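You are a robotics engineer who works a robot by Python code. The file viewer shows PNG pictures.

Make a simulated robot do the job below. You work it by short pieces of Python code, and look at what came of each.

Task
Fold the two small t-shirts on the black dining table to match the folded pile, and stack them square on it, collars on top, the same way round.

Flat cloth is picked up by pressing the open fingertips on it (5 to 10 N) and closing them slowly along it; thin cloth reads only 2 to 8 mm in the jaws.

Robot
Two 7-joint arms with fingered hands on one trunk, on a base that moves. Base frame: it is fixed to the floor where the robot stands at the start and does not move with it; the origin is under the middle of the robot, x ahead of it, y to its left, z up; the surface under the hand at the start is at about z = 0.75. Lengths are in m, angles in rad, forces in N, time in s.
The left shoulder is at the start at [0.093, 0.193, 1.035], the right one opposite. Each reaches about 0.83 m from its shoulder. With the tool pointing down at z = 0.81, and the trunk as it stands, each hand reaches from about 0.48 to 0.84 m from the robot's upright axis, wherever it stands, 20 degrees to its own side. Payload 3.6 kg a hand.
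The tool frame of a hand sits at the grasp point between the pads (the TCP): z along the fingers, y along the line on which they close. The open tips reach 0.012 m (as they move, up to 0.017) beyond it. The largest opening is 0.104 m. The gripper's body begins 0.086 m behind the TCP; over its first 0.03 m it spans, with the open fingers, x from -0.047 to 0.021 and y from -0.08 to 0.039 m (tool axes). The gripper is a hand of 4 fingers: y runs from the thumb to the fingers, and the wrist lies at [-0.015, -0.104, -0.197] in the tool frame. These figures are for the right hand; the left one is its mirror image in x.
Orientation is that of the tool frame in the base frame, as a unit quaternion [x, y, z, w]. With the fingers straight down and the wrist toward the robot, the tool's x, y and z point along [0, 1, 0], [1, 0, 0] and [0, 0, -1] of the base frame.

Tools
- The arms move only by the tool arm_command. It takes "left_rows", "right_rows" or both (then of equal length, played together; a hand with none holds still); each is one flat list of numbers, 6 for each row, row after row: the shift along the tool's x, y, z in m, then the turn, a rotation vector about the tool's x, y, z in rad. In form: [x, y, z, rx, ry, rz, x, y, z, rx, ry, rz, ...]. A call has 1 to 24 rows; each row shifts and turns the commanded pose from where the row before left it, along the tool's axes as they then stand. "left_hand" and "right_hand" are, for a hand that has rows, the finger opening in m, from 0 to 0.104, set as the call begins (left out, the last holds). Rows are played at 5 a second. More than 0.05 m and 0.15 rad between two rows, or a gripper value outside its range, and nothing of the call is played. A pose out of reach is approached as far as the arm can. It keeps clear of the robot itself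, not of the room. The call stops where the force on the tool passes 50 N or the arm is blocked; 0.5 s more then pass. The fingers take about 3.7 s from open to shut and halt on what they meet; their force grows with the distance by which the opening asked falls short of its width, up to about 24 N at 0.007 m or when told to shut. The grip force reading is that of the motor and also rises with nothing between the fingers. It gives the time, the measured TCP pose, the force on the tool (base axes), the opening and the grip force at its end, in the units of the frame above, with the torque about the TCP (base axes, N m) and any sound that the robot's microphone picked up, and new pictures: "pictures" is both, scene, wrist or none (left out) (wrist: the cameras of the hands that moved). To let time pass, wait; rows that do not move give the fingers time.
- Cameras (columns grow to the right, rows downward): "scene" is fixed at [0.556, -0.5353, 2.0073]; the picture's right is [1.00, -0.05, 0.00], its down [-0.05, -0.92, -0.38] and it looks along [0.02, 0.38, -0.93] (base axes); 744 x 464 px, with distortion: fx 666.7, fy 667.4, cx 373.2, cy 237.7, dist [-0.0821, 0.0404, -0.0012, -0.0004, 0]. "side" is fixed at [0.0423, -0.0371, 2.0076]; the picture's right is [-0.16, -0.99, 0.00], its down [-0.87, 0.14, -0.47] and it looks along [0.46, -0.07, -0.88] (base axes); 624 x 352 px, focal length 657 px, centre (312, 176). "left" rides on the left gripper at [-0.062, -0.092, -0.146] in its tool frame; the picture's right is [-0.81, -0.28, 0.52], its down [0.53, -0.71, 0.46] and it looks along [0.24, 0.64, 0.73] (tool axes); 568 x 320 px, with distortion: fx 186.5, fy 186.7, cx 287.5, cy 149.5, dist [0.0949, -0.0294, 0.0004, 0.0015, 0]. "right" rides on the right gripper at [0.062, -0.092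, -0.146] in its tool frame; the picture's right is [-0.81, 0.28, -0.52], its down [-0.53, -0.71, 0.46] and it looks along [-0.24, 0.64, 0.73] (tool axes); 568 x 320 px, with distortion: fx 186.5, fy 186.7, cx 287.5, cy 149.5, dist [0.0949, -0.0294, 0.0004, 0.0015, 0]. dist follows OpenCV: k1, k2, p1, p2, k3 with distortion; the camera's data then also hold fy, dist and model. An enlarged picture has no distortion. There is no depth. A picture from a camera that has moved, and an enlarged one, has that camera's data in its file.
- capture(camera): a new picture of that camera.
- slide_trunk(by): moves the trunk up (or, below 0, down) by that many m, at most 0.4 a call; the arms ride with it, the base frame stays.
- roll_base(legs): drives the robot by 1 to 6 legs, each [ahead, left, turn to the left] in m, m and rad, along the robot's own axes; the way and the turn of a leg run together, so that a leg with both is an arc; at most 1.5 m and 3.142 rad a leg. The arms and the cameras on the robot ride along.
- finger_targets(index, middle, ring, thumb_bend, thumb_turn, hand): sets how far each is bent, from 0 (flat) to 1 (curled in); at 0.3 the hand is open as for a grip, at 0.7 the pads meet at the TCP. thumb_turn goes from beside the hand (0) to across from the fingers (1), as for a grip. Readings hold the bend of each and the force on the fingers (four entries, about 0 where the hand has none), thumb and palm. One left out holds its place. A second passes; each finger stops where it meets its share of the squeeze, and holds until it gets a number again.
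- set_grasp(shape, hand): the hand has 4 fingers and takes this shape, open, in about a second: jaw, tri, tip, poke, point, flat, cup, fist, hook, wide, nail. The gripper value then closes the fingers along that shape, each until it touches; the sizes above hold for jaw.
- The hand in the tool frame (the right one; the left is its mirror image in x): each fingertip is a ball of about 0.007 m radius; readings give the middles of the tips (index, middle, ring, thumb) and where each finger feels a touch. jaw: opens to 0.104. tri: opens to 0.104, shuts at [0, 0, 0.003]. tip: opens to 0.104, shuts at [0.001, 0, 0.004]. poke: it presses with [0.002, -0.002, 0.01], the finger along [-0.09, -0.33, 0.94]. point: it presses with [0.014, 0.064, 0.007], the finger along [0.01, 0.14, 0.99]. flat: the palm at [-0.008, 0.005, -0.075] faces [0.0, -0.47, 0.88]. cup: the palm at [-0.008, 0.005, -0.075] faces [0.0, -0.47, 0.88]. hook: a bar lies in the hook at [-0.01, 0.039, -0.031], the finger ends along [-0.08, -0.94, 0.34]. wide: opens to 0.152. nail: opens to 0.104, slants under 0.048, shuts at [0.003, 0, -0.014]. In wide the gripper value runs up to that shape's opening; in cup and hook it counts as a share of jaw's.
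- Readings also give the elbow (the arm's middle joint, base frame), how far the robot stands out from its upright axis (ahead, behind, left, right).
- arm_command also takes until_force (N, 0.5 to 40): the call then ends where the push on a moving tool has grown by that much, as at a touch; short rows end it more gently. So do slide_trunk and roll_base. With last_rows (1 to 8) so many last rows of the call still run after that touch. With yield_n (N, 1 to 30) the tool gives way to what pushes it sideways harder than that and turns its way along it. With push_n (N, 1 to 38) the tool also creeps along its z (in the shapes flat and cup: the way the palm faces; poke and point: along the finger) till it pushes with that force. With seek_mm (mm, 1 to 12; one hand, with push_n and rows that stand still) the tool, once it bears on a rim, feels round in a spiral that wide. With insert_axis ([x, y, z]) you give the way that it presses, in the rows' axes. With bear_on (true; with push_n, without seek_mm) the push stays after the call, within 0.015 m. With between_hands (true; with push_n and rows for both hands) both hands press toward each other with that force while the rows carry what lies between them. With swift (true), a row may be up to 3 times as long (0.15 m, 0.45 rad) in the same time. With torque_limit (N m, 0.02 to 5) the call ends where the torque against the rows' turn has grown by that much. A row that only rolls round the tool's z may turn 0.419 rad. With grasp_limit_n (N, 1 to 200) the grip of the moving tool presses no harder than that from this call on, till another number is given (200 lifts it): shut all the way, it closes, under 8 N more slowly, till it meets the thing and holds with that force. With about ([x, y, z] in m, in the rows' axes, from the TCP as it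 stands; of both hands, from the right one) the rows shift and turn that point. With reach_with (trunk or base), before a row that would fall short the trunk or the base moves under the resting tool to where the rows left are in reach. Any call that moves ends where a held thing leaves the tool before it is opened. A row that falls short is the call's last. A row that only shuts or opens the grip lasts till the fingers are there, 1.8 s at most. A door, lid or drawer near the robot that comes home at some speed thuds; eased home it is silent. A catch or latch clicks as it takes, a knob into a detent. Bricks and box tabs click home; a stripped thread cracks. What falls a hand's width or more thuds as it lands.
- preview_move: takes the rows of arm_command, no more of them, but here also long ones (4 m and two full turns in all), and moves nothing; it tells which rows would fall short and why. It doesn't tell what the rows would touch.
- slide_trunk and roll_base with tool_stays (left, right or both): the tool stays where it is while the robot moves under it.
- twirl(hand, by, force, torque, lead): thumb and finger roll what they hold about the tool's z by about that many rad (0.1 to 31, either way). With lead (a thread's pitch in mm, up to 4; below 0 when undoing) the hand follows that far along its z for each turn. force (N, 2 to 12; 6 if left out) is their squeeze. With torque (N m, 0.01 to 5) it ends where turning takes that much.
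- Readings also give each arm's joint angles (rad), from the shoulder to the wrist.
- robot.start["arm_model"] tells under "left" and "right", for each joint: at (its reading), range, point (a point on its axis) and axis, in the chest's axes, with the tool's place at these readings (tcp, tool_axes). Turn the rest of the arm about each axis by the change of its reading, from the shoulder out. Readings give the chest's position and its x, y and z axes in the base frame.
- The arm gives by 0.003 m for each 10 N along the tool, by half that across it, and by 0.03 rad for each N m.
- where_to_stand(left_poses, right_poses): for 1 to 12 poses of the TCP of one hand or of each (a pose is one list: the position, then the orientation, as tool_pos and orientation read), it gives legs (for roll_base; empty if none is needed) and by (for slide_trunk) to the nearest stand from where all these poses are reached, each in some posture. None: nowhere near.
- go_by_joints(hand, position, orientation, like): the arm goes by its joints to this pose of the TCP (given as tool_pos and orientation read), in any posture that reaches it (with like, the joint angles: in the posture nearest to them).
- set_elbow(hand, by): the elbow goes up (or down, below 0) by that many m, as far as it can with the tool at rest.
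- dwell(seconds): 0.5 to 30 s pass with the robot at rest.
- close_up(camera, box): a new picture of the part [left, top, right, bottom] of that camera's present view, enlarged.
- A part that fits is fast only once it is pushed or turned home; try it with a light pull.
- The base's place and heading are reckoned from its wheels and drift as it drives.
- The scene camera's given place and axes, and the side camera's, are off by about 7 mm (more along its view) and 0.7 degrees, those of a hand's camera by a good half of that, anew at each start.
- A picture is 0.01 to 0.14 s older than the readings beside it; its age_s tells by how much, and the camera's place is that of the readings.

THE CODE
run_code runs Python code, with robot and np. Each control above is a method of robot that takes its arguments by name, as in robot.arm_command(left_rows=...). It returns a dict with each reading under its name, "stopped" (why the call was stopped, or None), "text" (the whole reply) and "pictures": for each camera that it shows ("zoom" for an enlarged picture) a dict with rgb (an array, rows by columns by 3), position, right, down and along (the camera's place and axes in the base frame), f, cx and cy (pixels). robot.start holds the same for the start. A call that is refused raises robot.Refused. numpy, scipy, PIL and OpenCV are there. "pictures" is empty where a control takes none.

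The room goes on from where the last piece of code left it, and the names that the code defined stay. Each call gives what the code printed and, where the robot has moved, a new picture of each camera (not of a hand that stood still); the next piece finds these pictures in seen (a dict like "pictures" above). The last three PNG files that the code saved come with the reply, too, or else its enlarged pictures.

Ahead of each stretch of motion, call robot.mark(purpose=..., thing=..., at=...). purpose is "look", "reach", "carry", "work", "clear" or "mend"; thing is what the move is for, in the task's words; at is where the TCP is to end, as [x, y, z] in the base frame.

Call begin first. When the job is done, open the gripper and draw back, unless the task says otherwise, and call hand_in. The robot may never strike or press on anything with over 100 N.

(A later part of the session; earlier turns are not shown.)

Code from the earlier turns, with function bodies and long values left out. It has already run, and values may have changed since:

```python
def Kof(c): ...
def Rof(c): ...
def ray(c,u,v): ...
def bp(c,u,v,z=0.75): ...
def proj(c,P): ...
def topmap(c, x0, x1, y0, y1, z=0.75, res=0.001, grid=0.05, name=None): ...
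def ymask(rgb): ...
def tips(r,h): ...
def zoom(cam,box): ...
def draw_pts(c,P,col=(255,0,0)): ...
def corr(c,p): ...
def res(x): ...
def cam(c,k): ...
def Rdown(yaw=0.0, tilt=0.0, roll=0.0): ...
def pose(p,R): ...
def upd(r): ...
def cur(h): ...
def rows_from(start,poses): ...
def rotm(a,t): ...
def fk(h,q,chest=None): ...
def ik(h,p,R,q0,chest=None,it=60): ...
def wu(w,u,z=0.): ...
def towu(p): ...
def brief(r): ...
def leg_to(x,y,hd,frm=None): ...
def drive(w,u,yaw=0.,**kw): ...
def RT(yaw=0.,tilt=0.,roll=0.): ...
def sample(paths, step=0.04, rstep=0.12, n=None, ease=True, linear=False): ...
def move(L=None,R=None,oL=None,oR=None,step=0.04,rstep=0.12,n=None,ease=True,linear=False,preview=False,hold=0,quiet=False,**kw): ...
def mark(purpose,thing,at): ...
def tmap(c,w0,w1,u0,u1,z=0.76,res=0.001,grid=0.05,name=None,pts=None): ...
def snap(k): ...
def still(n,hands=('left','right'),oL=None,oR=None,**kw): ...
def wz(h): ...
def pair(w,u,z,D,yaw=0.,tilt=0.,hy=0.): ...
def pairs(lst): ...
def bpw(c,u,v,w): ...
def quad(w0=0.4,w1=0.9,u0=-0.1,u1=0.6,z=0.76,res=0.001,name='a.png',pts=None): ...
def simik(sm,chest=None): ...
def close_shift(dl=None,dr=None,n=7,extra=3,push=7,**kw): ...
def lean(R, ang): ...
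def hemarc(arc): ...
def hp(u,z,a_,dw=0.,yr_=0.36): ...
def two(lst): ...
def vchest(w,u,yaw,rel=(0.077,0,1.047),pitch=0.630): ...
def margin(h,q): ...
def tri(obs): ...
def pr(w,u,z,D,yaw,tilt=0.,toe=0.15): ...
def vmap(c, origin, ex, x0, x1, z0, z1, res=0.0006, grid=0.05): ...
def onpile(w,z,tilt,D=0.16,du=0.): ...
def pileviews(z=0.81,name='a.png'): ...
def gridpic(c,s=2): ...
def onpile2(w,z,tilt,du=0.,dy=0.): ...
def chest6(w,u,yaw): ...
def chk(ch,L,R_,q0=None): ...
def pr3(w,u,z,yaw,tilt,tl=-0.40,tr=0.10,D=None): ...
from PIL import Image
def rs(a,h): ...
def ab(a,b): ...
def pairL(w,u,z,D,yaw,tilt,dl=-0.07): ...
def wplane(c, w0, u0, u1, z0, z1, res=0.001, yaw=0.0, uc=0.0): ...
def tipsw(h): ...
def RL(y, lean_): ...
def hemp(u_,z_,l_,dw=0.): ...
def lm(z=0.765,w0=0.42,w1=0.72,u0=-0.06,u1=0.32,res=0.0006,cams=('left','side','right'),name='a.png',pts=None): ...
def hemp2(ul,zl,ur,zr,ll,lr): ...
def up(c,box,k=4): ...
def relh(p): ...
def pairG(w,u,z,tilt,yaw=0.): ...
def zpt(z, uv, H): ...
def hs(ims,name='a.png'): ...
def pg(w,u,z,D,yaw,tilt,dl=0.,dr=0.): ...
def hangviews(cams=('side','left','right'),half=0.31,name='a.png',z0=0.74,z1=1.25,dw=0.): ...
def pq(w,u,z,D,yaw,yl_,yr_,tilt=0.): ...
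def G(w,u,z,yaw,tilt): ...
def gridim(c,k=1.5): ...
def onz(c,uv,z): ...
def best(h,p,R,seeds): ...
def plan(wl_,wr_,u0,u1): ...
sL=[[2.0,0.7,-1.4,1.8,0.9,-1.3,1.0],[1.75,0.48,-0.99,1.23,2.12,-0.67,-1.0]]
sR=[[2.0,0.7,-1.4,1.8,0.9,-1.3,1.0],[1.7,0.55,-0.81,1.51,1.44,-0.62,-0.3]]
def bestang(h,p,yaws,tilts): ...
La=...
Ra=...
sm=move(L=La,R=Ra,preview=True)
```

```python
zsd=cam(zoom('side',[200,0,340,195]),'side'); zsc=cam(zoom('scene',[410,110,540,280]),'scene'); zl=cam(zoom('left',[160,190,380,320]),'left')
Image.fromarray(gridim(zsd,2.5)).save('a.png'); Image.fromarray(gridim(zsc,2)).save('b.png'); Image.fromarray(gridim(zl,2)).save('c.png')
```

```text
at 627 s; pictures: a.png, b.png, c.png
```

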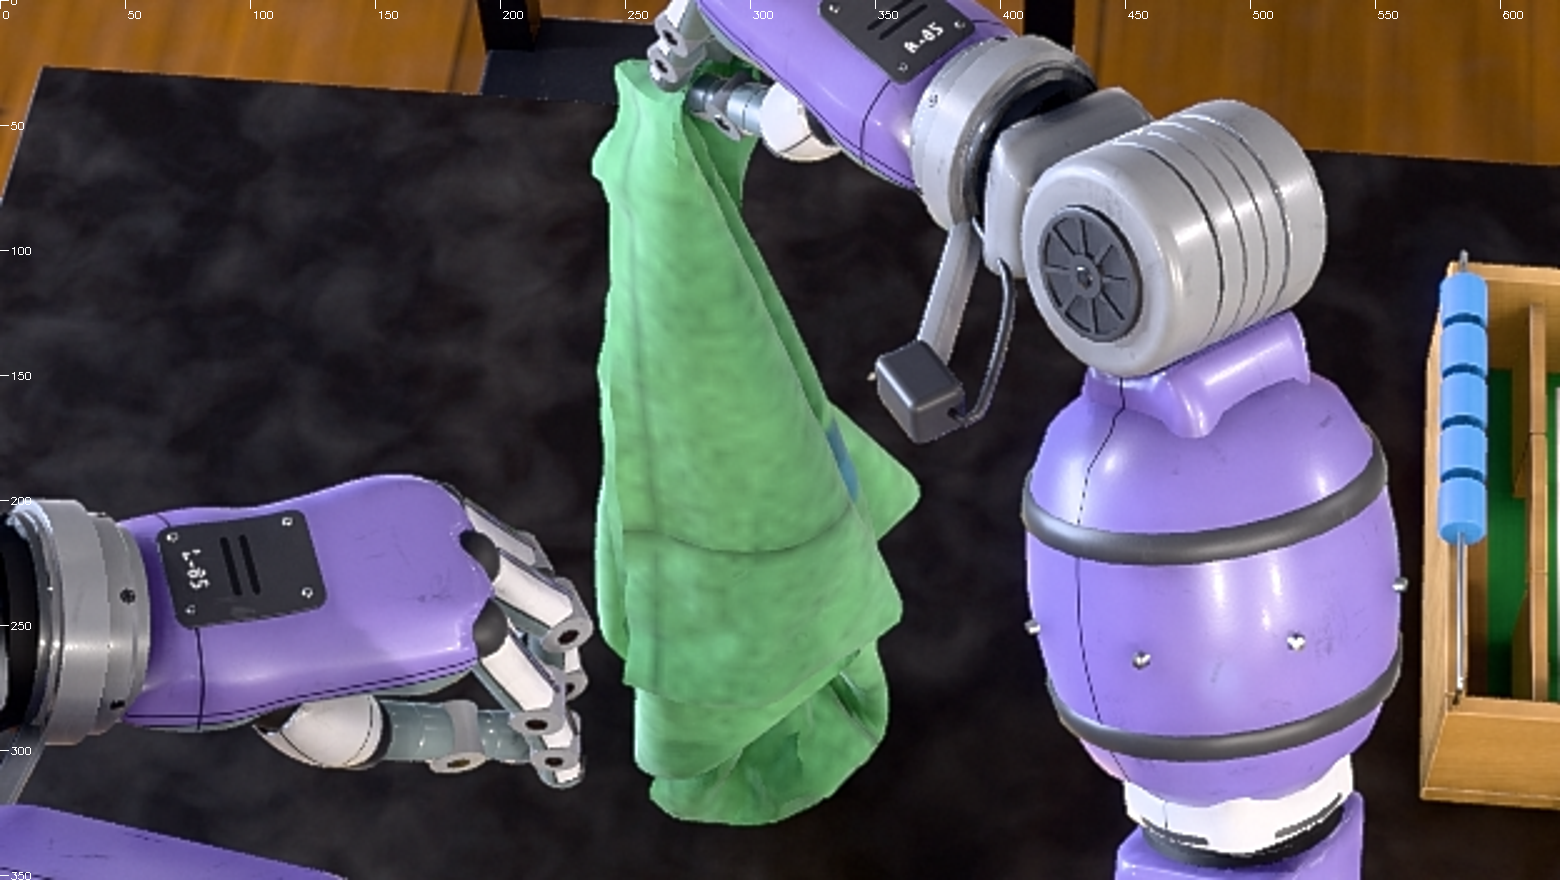

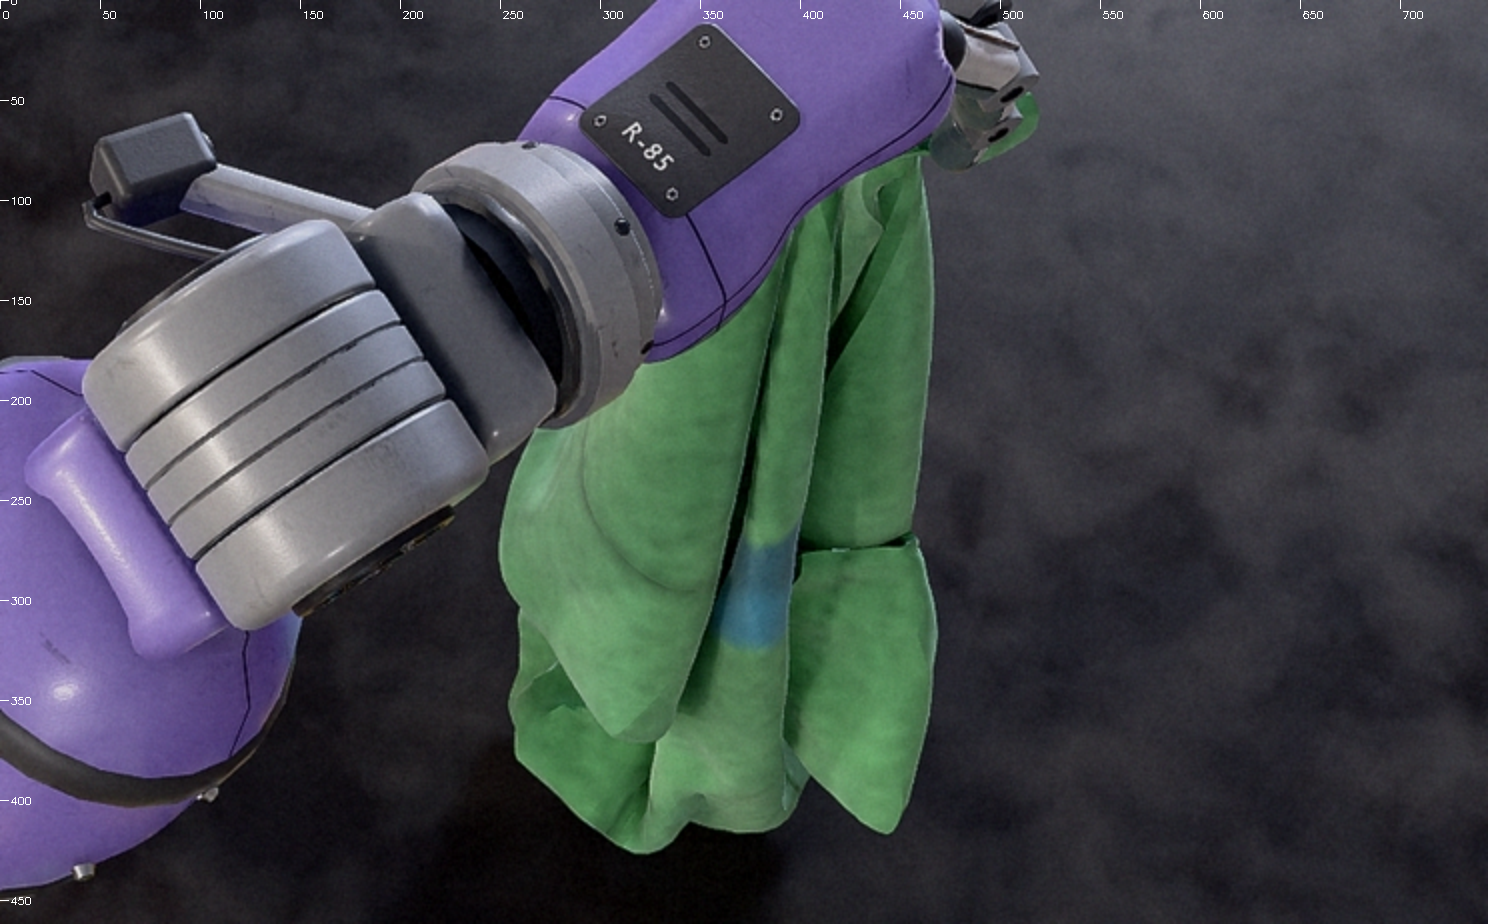

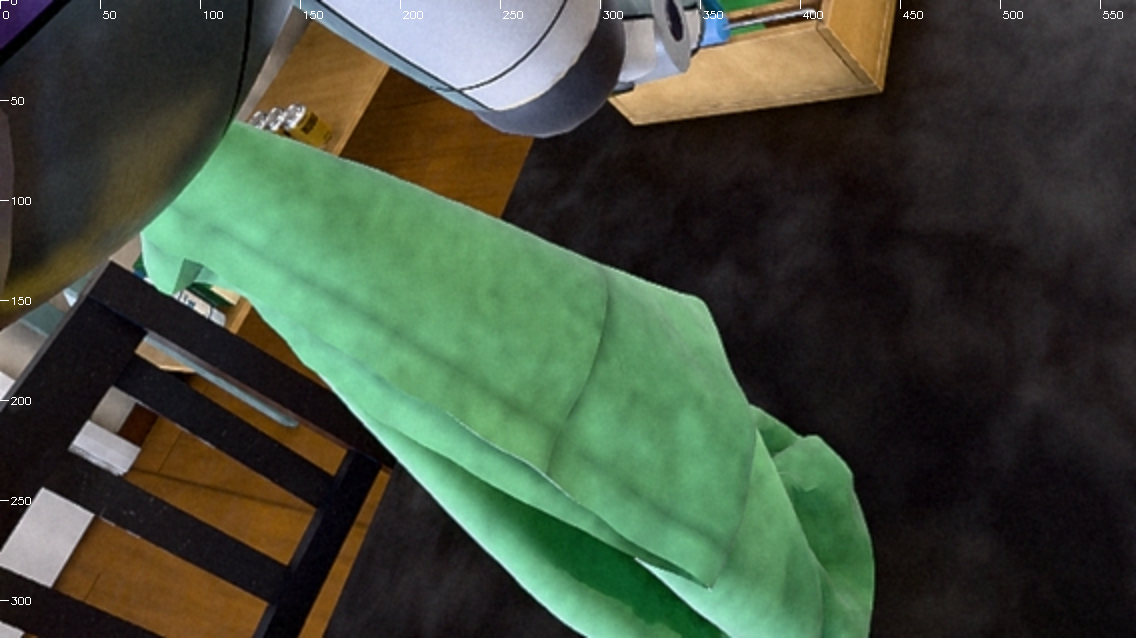

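```python
g=cur('right')[0]
for nm,a,b in[('seam',(250,213),(274,237)),('fold',(251,274),(355,293)),('lobe',(238,70),(88,147))]:
    p,e=tri([(zsd,a),(zl,b)]); print(nm,p,e,np.linalg.norm(wu(*p)-g).round(3))
for nm,a,b in[('sleeve+',(368,197),(445,416)),('tip2',(360,247),(318,370)),('seam far',(341,205),(352,296))]:
    p,e=tri([(zsd,a),(zsc,b)]); print(nm,p,e,np.linalg.norm(wu(*p)-g).round(3))
Image.fromarray(rs(zoom('right',[200,150,340,270])['rgb'],700)).save('a.png')
Image.fromarray(rs(zoom('side',[215,0,285,60])['rgb'],700)).save('b.png')
```

```text
seam [0.6869 0.1666 1.0159] [1.6 2. ] 0.223
fold [0.667  0.1723 0.9308] [0.4 0.4] 0.31
lobe [0.7479 0.1693 1.1579] [4.2 6.2] 0.085
sleeve+ [0.8098 0.0635 0.8788] [0.9 1.7] 0.36
tip2 [0.7196 0.0641 0.9171] [1.8 3.1] 0.316
seam far [0.7284 0.0853 0.9864] [4.8 8.1] 0.244
at 627 s; pictures: a.png, b.png
```

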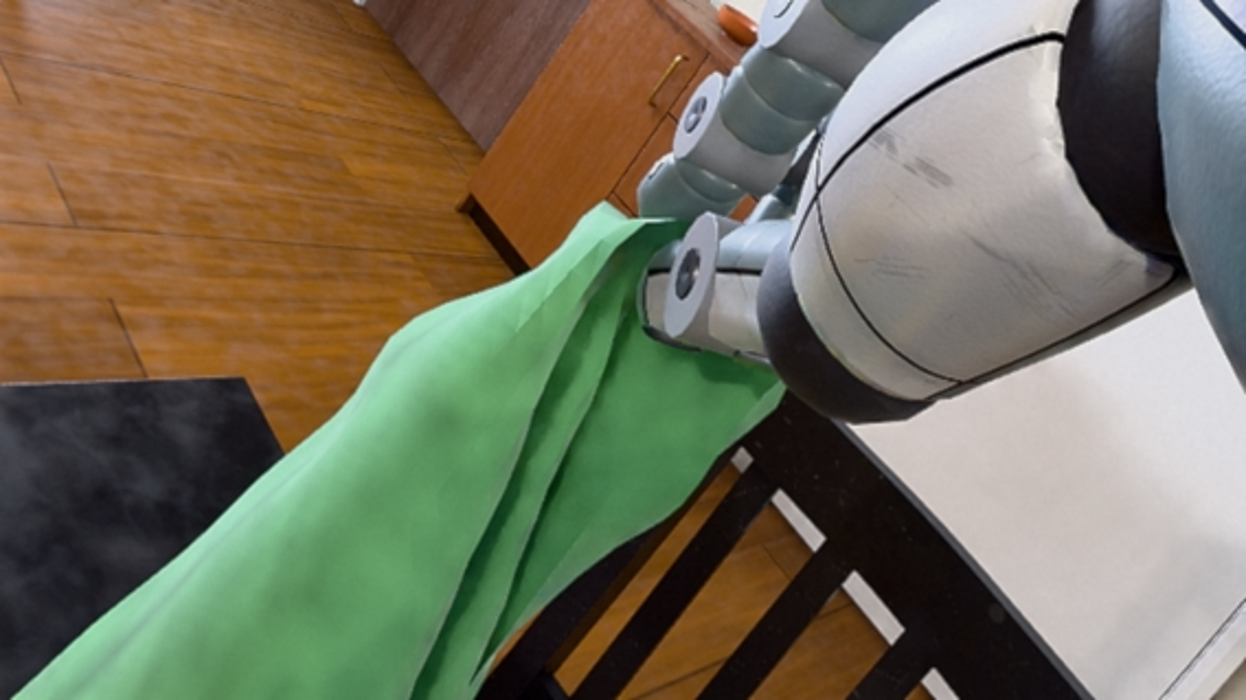

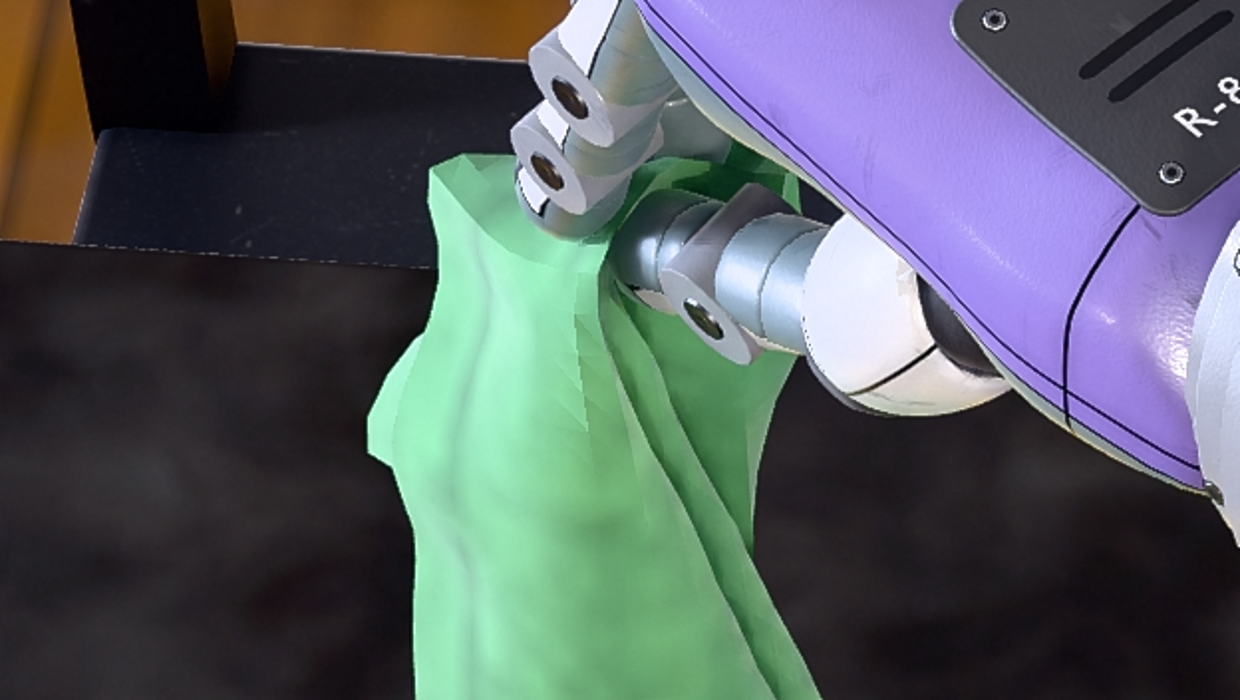

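```python
def okmove(L=None,R=None,dmax=None,**kw):
    paths={h:v for h,v in(('left',L),('right',R)) if v}
    sm=sample(paths,kw.get('step',0.04),kw.get('rstep',0.12),kw.get('n'),kw.get('ease',True),kw.get('linear',False))
    N=len(next(iter(sm.values()))); k=int(np.ceil(N/24))
    r=robot.preview_move(**{h+'_rows':rows_from(cur(h),sm[h][::-1][::k][::-1]) for h in sm})
    if 'every row is in reach' not in r['text']:
        print('NOT RUN',N,[l for l in r['text'].split('\n') if 'fingertips' not in l]); return None
    if dmax and len(sm)==2:
        ds=[np.linalg.norm(a[0]-b[0]) for a,b in zip(sm['left'],sm['right'])]
        if max(ds)>dmax: print('NOT RUN, span',np.round(ds,3)); return None
    return move(L=L,R=R,**kw)
La=[(wu(0.485,0.27,1.20),RT(-0.95,0.4)),(wu(0.49,0.47,1.12),RT(-0.6,0.25)),(wu(0.49,0.60,1.02),RT(-0.4,0.15))]
Ra=[(wu(0.742,0.185,1.14),RT(0.88,0.65)),(wu(0.73,0.32,0.99),RT(0.92,0.58)),(wu(0.705,0.455,0.84),RT(0.95,0.55))]
mark('mend','green t-shirt: lay it with the sleeve on the bare table',wu(0.705,0.455,0.84))
r=okmove(L=La,R=Ra,oL=0.036,step=0.035)
quad(0.42,0.92,-0.08,0.58,z=0.762,res=0.001)
```

```text
stopped: None | t 630.9 | base [0.1131, 0.2121, -0.245] | chest [0.1793, 0.1957, 1.1052]
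  left wu [0.4908 0.6002] z 1.0209 yawT -0.40 F [0.1, -0.6, 0.6] open 0.0381 grip 0.0 ff [0.0, 0.0, 0.1, 0.1, 0.1, 0.0] q [2.4, 1.76, -1.42, 2.1, 1.76, -1.15, -0.02]
  right wu [0.7066 0.4541] z 0.8384 yawT 0.94 F [0.4, 0.5, -0.1] open 0.0 grip 24.1 ff [0.0, 0.0, 0.0, 0.0, 0.0, 0.1] q [1.57, -0.04, -1.05, 1.08, 0.88, -0.51, -0.08]
at 631 s; pictures: scene, right, left, side, a.png
```

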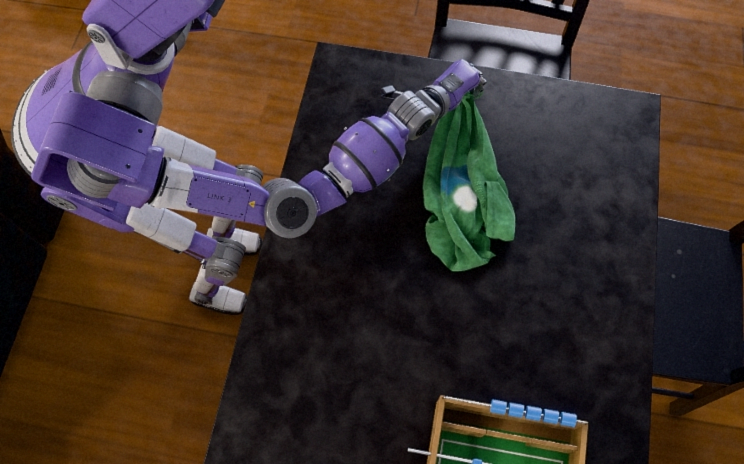

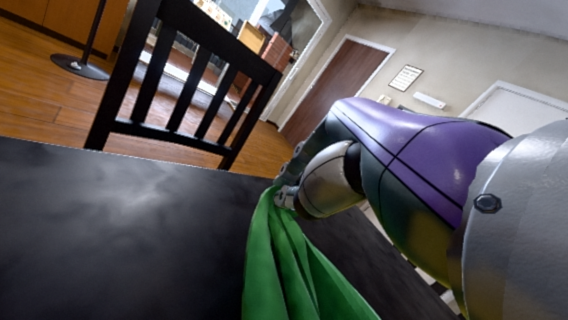

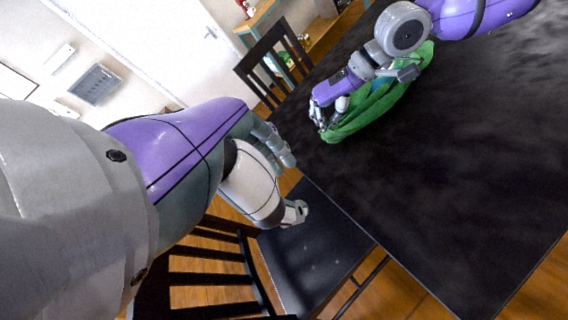

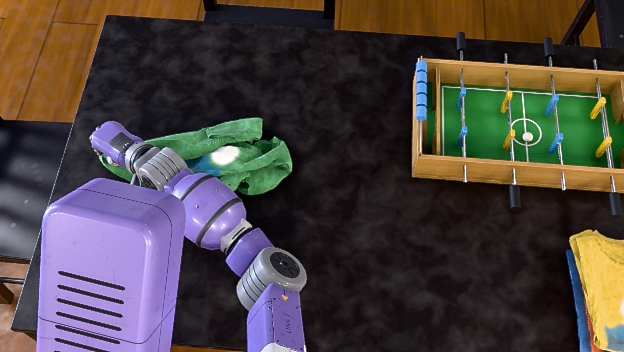

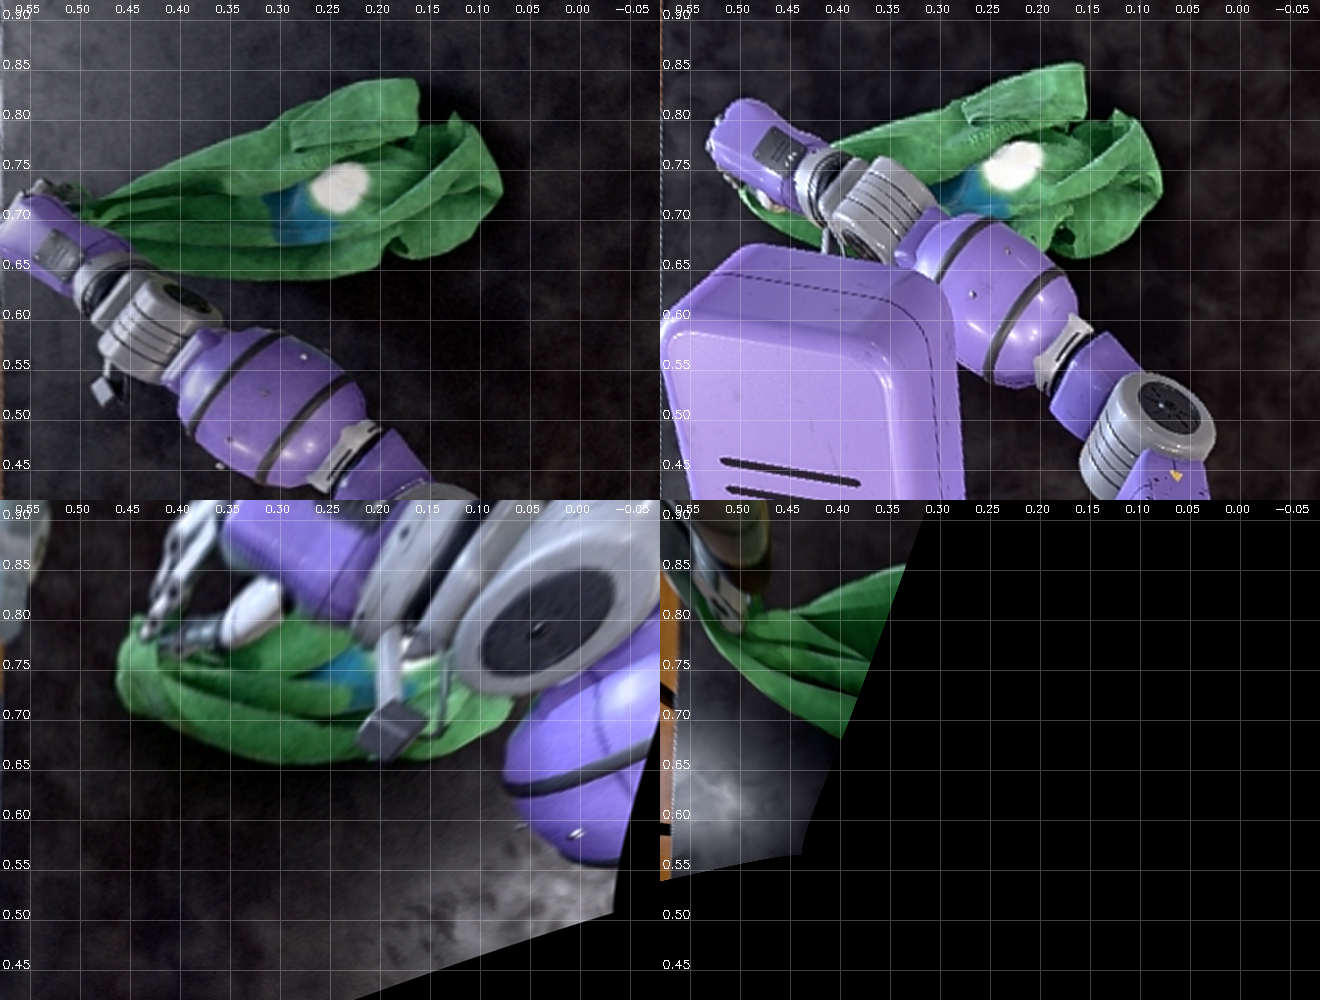

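```python
zsc=cam(zoom('scene',[415,150,530,280]),'scene'); zsd=cam(zoom('side',[170,105,305,205]),'side')
Image.fromarray(gridim(zsc,2)).save('a.png'); Image.fromarray(gridim(zsd,2.5)).save('b.png')
Image.fromarray(np.hstack([tmap(c_,0.63,0.88,0.05,0.33,z=0.775,res=0.0003,grid=0.02) for c_ in(zsc,zsd)])).save('c.png')
```

```text
at 631 s; pictures: a.png, b.png, c.png
```

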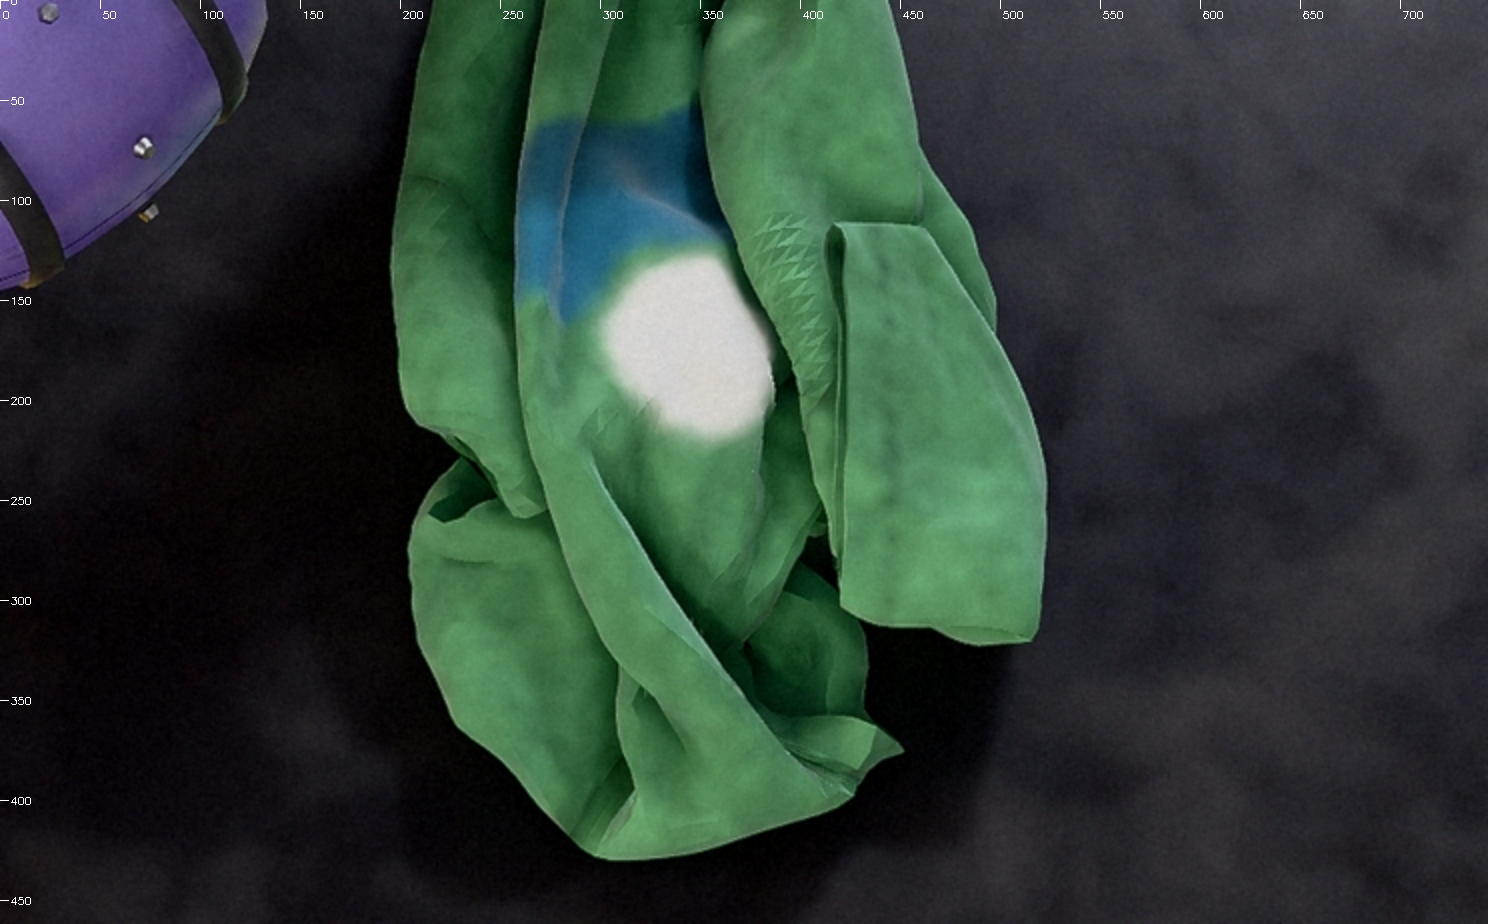

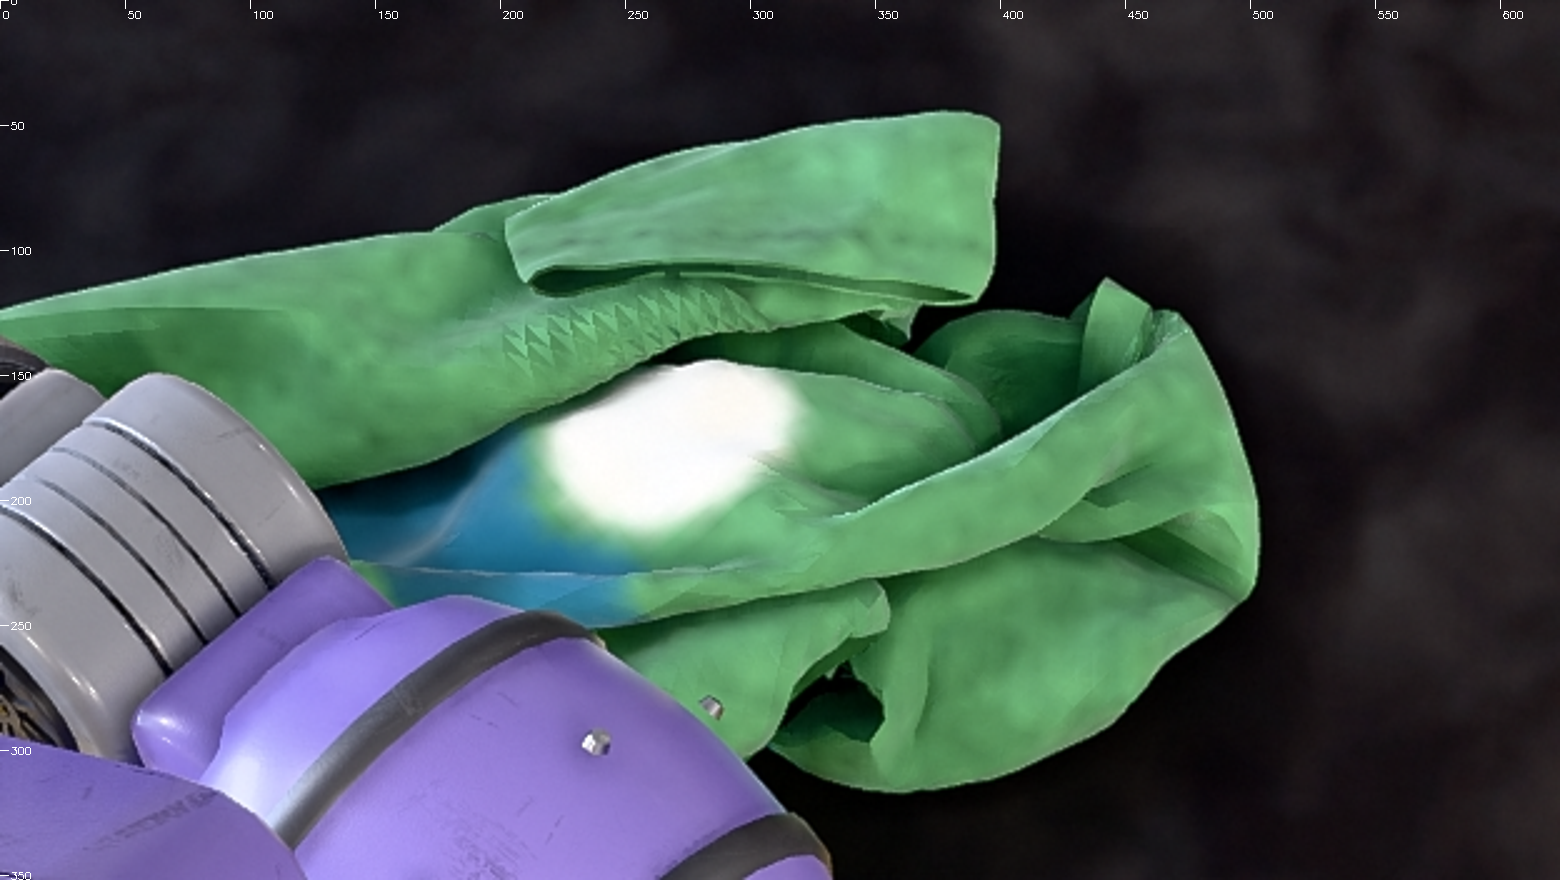

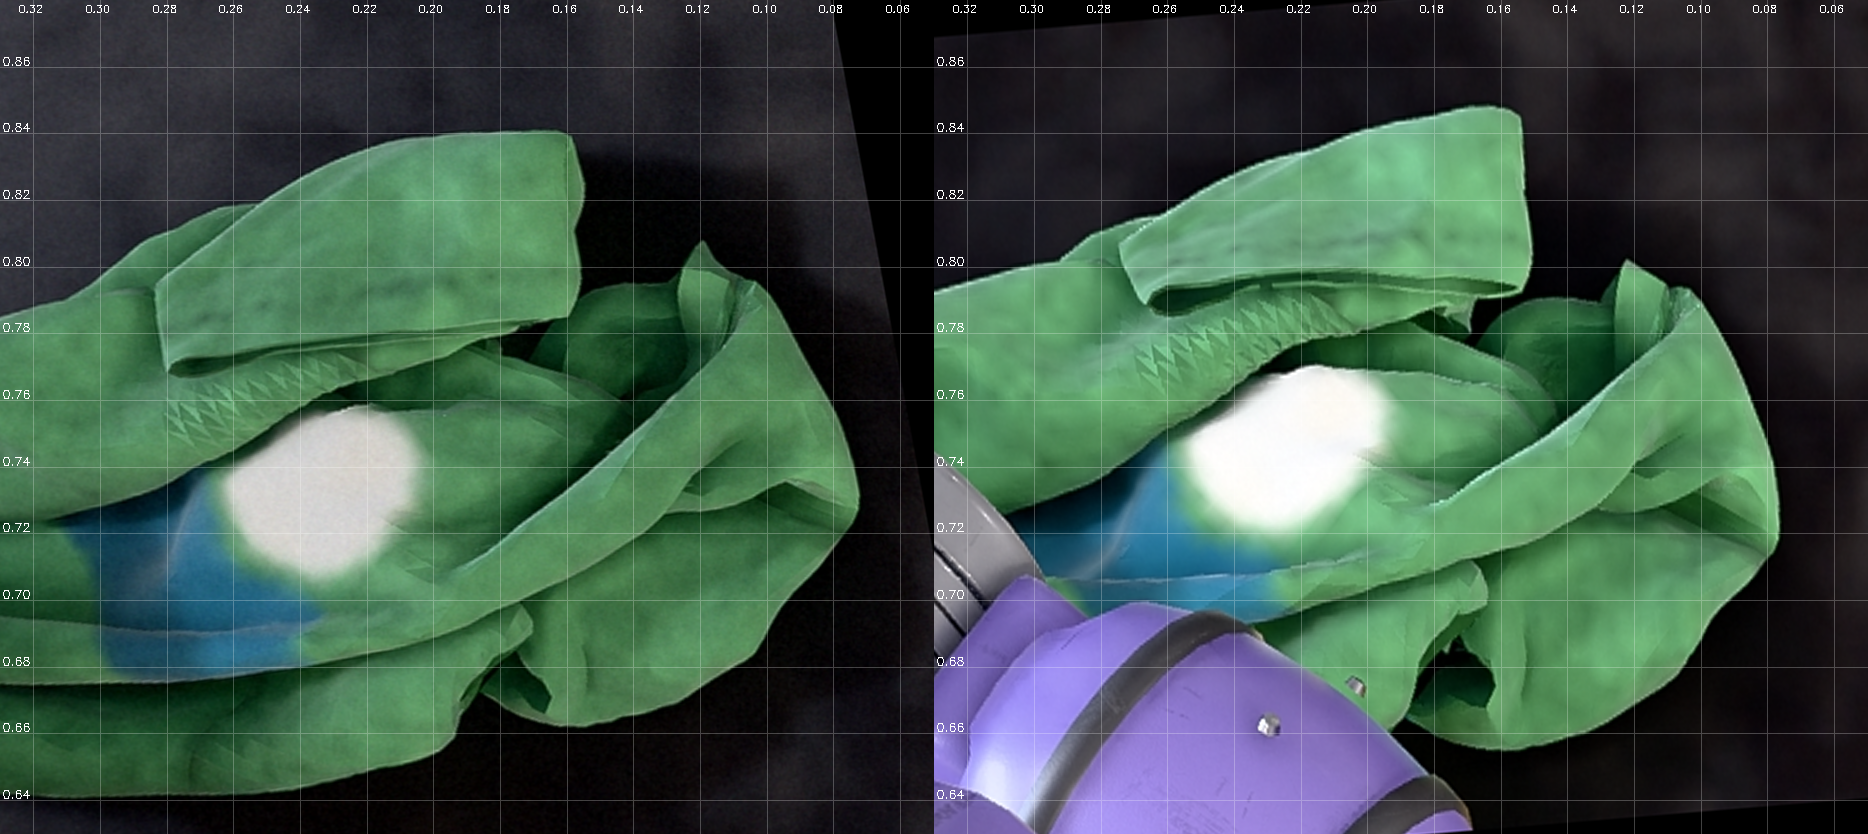

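```python
for nm,a,b in[('cuff outer corner',(421,302),(394,121)),('cuff inner corner',(418,112),(212,113)),('fold at shoulder line',(516,319),(399,49)),('fold at underarm',(462,113),(203,85)),('collar tip',(452,375),(443,111)),('b<0 shoulder',(296,429),(500,238)),('b<0 cuff',(221,260),(352,290))]:
    print(nm,*tri([(zsc,a),(zsd,b)]))
```

```text
cuff outer corner [0.7831 0.1505 0.7923] [3.7 3.1]
cuff inner corner [0.7656 0.2569 0.8149] [2.2 1.9]
fold at shoulder line [0.8375 0.1532 0.788 ] [1.3 0.9]
fold at underarm [0.7917 0.2678 0.8032] [1.1 0.8]
collar tip [0.8092 0.1235 0.7635] [1.1 0.8]
b<0 shoulder [0.7279 0.0798 0.7517] [1.2 0.9]
b<0 cuff [0.6703 0.1621 0.7802] [1.4 1.2]
at 631 s; pictures: none, as the robot has not moved
```

```python
mark('mend','green t-shirt: far sleeve',wu(0.808,0.178,0.77))
r=okmove(R=[(wu(0.69,0.47,0.81),RT(0.95,0.5))],oR=0.032,n=5,ease=False,quiet=True)
r=okmove(R=[(wu(0.69,0.47,0.86),RT(0.9,0.48)),(wu(0.75,0.33,0.915),RT(0.45,0.3)),(wu(0.80,0.18,0.845),RT(0.03,0.12))],step=0.04)
if r:
    print(tipsw('right'))
    zr=cam(zoom('right',[170,120,370,280]),'right'); zsd=cam(zoom('side',[170,105,305,205]),'side')
    Image.fromarray(np.hstack([tmap(c_,0.66,0.89,0.06,0.31,z=0.79,res=0.0003,grid=0.02) for c_ in(snap('right'),zsd)])).save('a.png')
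```

```text
stopped: None | t 635.2 | base [0.1131, 0.2121, -0.245] | chest [0.1795, 0.1956, 1.1041]
  left wu [0.4908 0.6   ] z 1.0211 yawT -0.40 F [0.2, -0.7, 0.2] open 0.0381 grip 0.1 ff [0.0, 0.0, 0.1, 0.0, 0.0, 0.1] q [2.41, 1.76, -1.42, 2.1, 1.76, -1.15, -0.02]
  right wu [0.8   0.179] z 0.8436 yawT 0.03 F [0.6, 0.6, 0.2] open 0.0329 grip 0.1 ff [0.1, 0.0, 0.1, 0.0, 0.1, 0.0] q [1.79, 0.23, -1.09, 1.06, 0.57, -1.13, 0.76]
[[0.823, 0.185, 0.842], [0.823, 0.169, 0.843], [0.823, 0.152, 0.846], [0.777, 0.178, 0.837]]
at 635 s; pictures: scene, right, side, a.png
```

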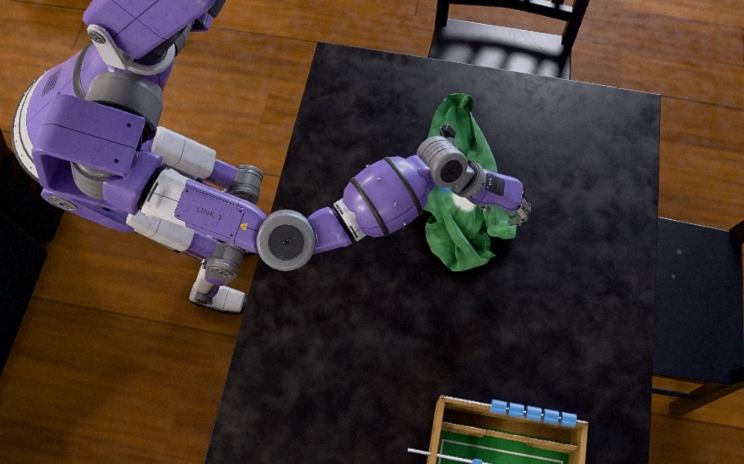

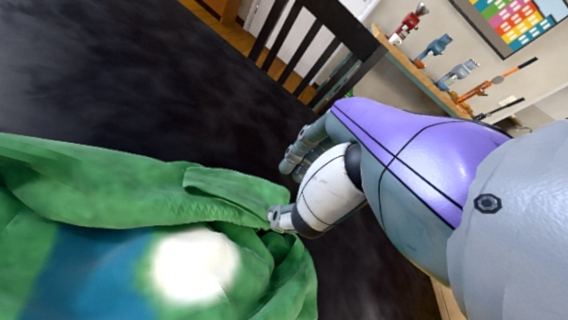

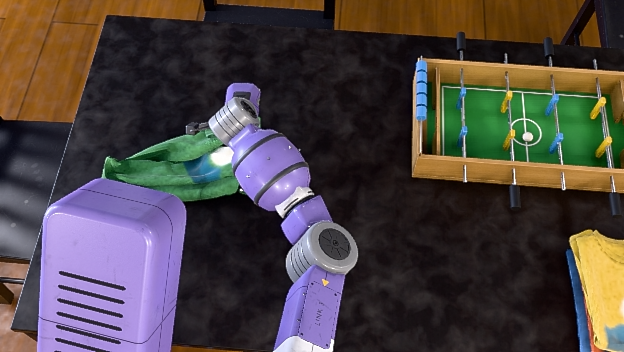

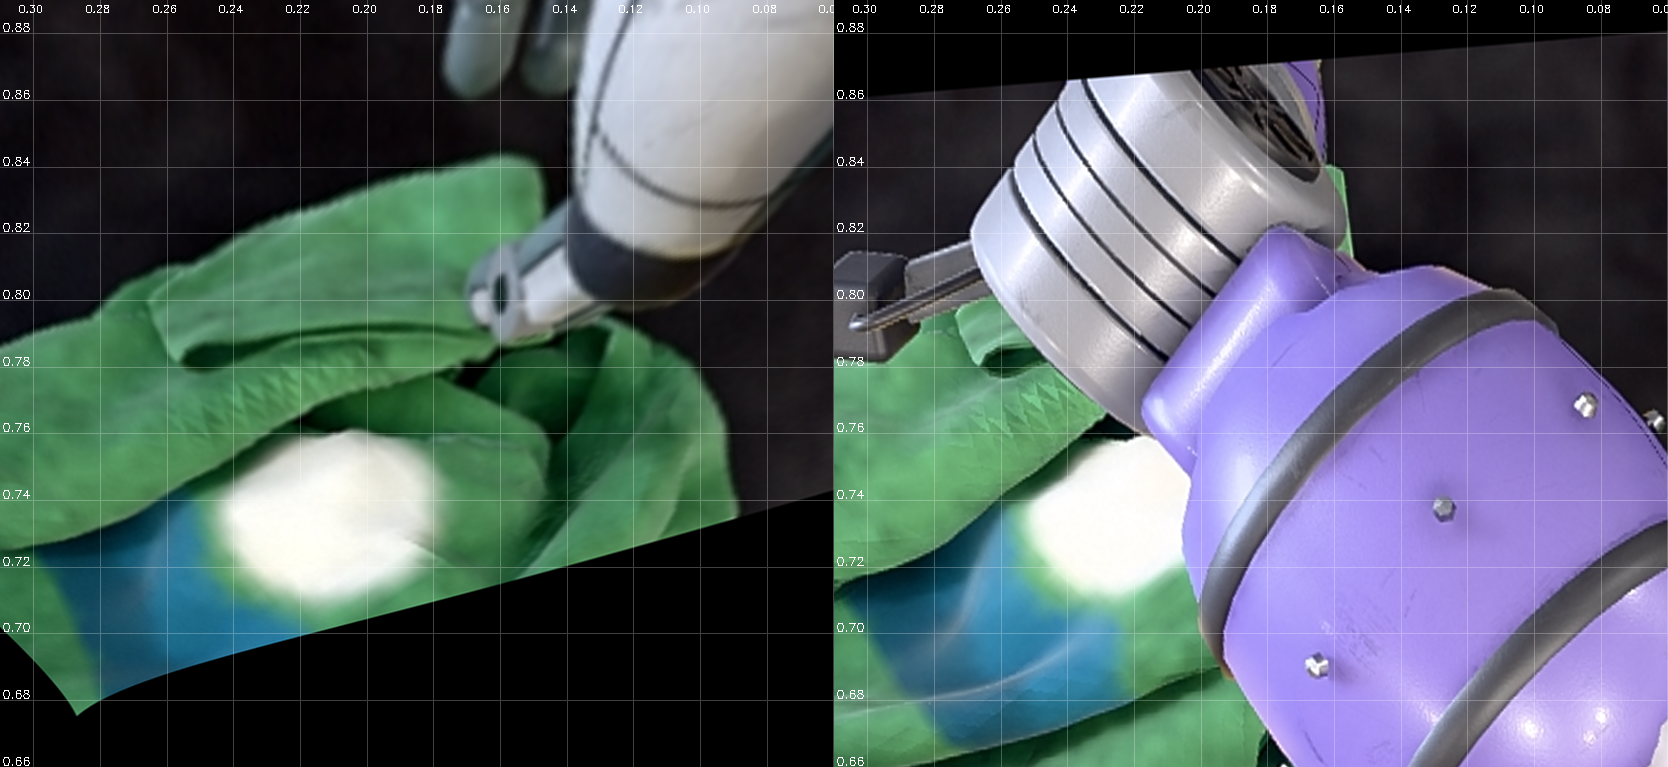

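```python
r=okmove(R=[(wu(0.814,0.176,0.785),RT(0.05,0.06))],step=0.02,quiet=True)
if r:
    r=still(6,hands=('right',),push_n=6)
    print(tipsw('right'))
    Image.fromarray(rs(zoom('right',[170,110,370,280])['rgb'],800)).save('a.png')
```

```text
stopped: None | t 638.5 | base [0.1131, 0.2121, -0.245] | chest [0.1793, 0.1957, 1.1041]
  left wu [0.4906 0.6001] z 1.0211 yawT -0.40 F [0.2, -0.4, 0.4] open 0.0381 grip 0.0 ff [0.1, 0.1, 0.0, 0.1, 0.1, 0.0] q [2.41, 1.76, -1.42, 2.1, 1.76, -1.15, -0.02]
  right wu [0.814  0.1768] z 0.7736 yawT 0.05 F [0.4, 0.5, 1.8] open 0.0333 grip 0.1 ff [0.0, 0.0, 0.1, 0.1, 0.0, 0.0] q [1.75, 0.1, -1.08, 0.73, 0.61, -0.94, 0.61]
[[0.837, 0.183, 0.771], [0.838, 0.167, 0.772], [0.838, 0.15, 0.775], [0.791, 0.175, 0.769]]
at 639 s; pictures: scene, right, side, a.png
```

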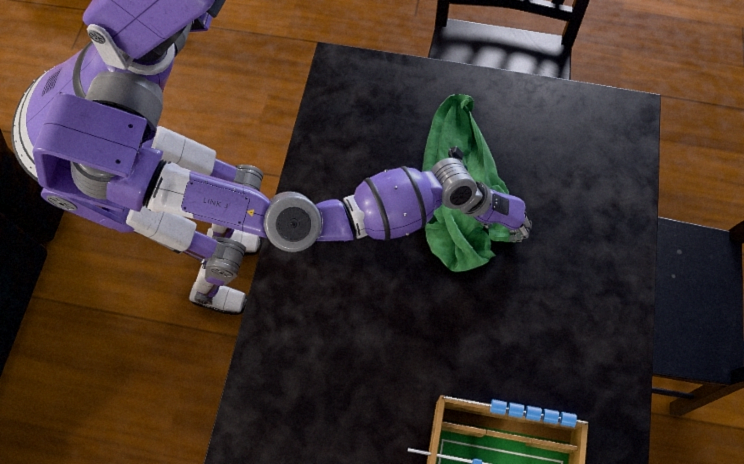

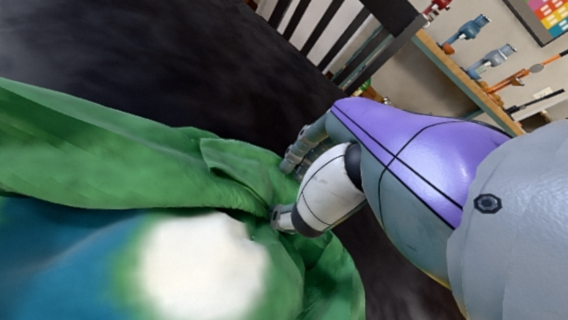

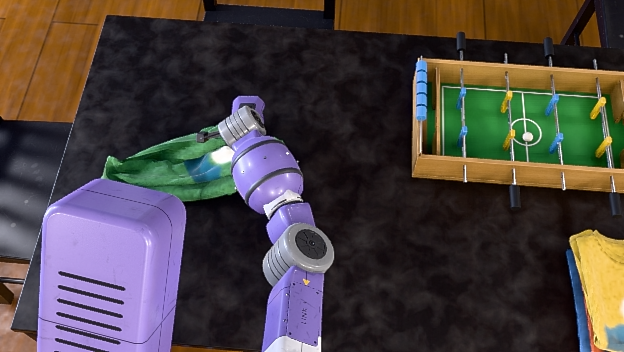

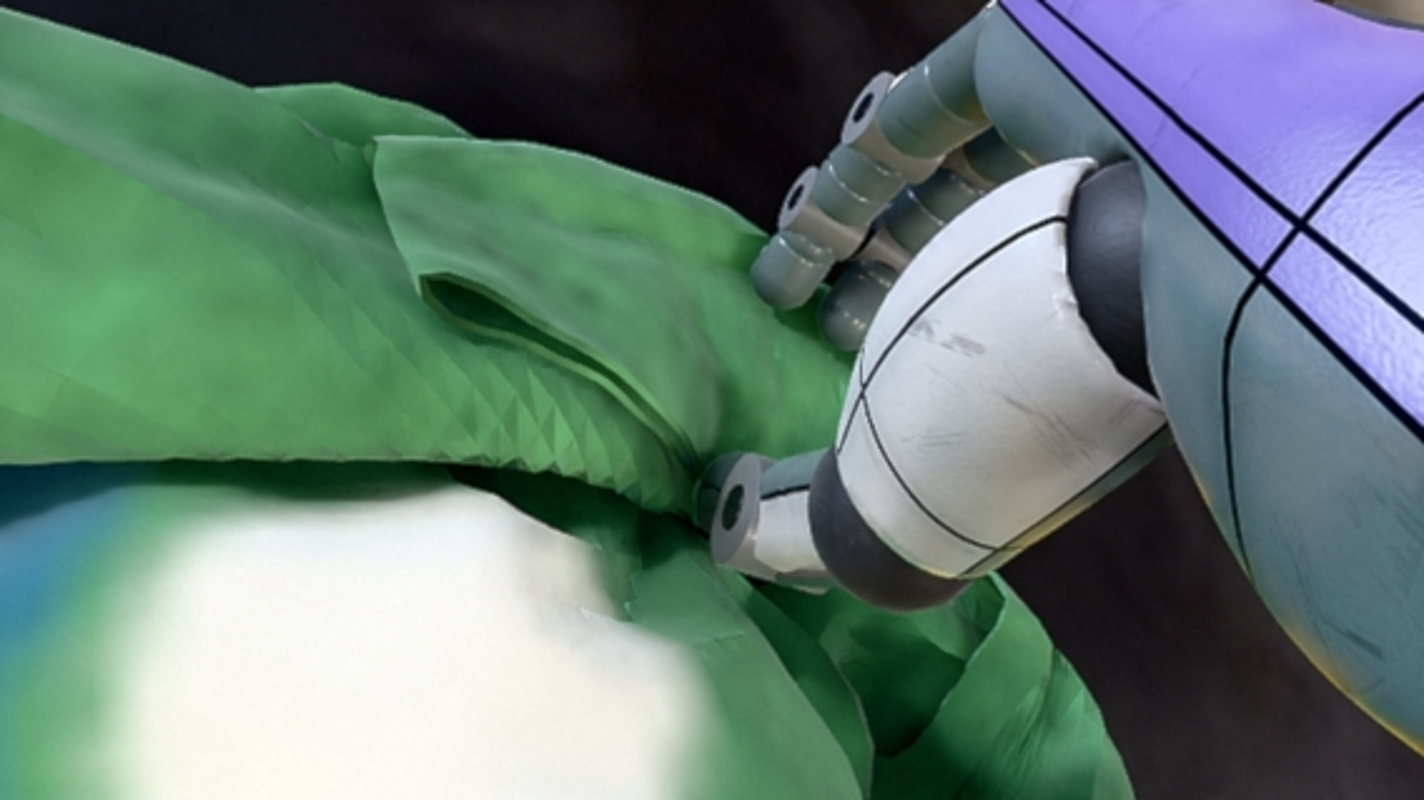

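```python
r=still(4,hands=('right',),oR=0.0,push_n=4)
mark('mend','green t-shirt: hang it from its sleeve so the plies settle',wu(0.70,0.17,1.30))
r=okmove(R=[(wu(0.812,0.176,0.83),RT(0.05,0.12)),(wu(0.785,0.18,1.0),RT(0.05,0.35)),(wu(0.72,0.19,1.28),RT(0.05,0.55))],step=0.035)
Image.fromarray(np.hstack([wplane(snap(k),0.72,-0.08,0.5,0.72,1.32) for k in('side','left','right')])).save('a.png')
```

```text
stopped: None | t 641.1 | base [0.1131, 0.2121, -0.245] | chest [0.1791, 0.1957, 1.1041]
  left wu [0.4905 0.6   ] z 1.0212 yawT -0.40 F [0.3, -0.7, 0.3] open 0.0381 grip 0.1 ff [0.1, 0.0, 0.0, 0.0, 0.0, 0.0] q [2.41, 1.76, -1.42, 2.1, 1.76, -1.15, -0.02]
  right wu [0.8145 0.1766] z 0.7684 yawT 0.05 F [0.3, 0.3, 3.3] open 0.0 grip 24.6 ff [0.0, 0.1, 0.1, 0.0, 0.1, 0.0] q [1.75, 0.1, -1.08, 0.7, 0.61, -0.92, 0.6]
stopped: None | t 645.1 | base [0.1131, 0.2122, -0.245] | chest [0.1794, 0.1957, 1.1042]
  left wu [0.4908 0.6001] z 1.021 yawT -0.40 F [0.3, -0.4, 0.5] open 0.0381 grip 0.1 ff [0.0, 0.0, 0.1, 0.0, 0.1, 0.0] q [2.41, 1.76, -1.42, 2.1, 1.76, -1.15, -0.02]
  right wu [0.7216 0.1903] z 1.2794 yawT 0.05 F [0.4, 0.3, -0.8] open 0.0 grip 23.8 ff [0.1, 0.0, 0.1, 0.0, 0.1, 0.0] q [2.38, 0.23, -0.84, 1.34, 0.63, -1.6, 0.7]
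at 647 s; pictures: scene, right, side, a.png
```

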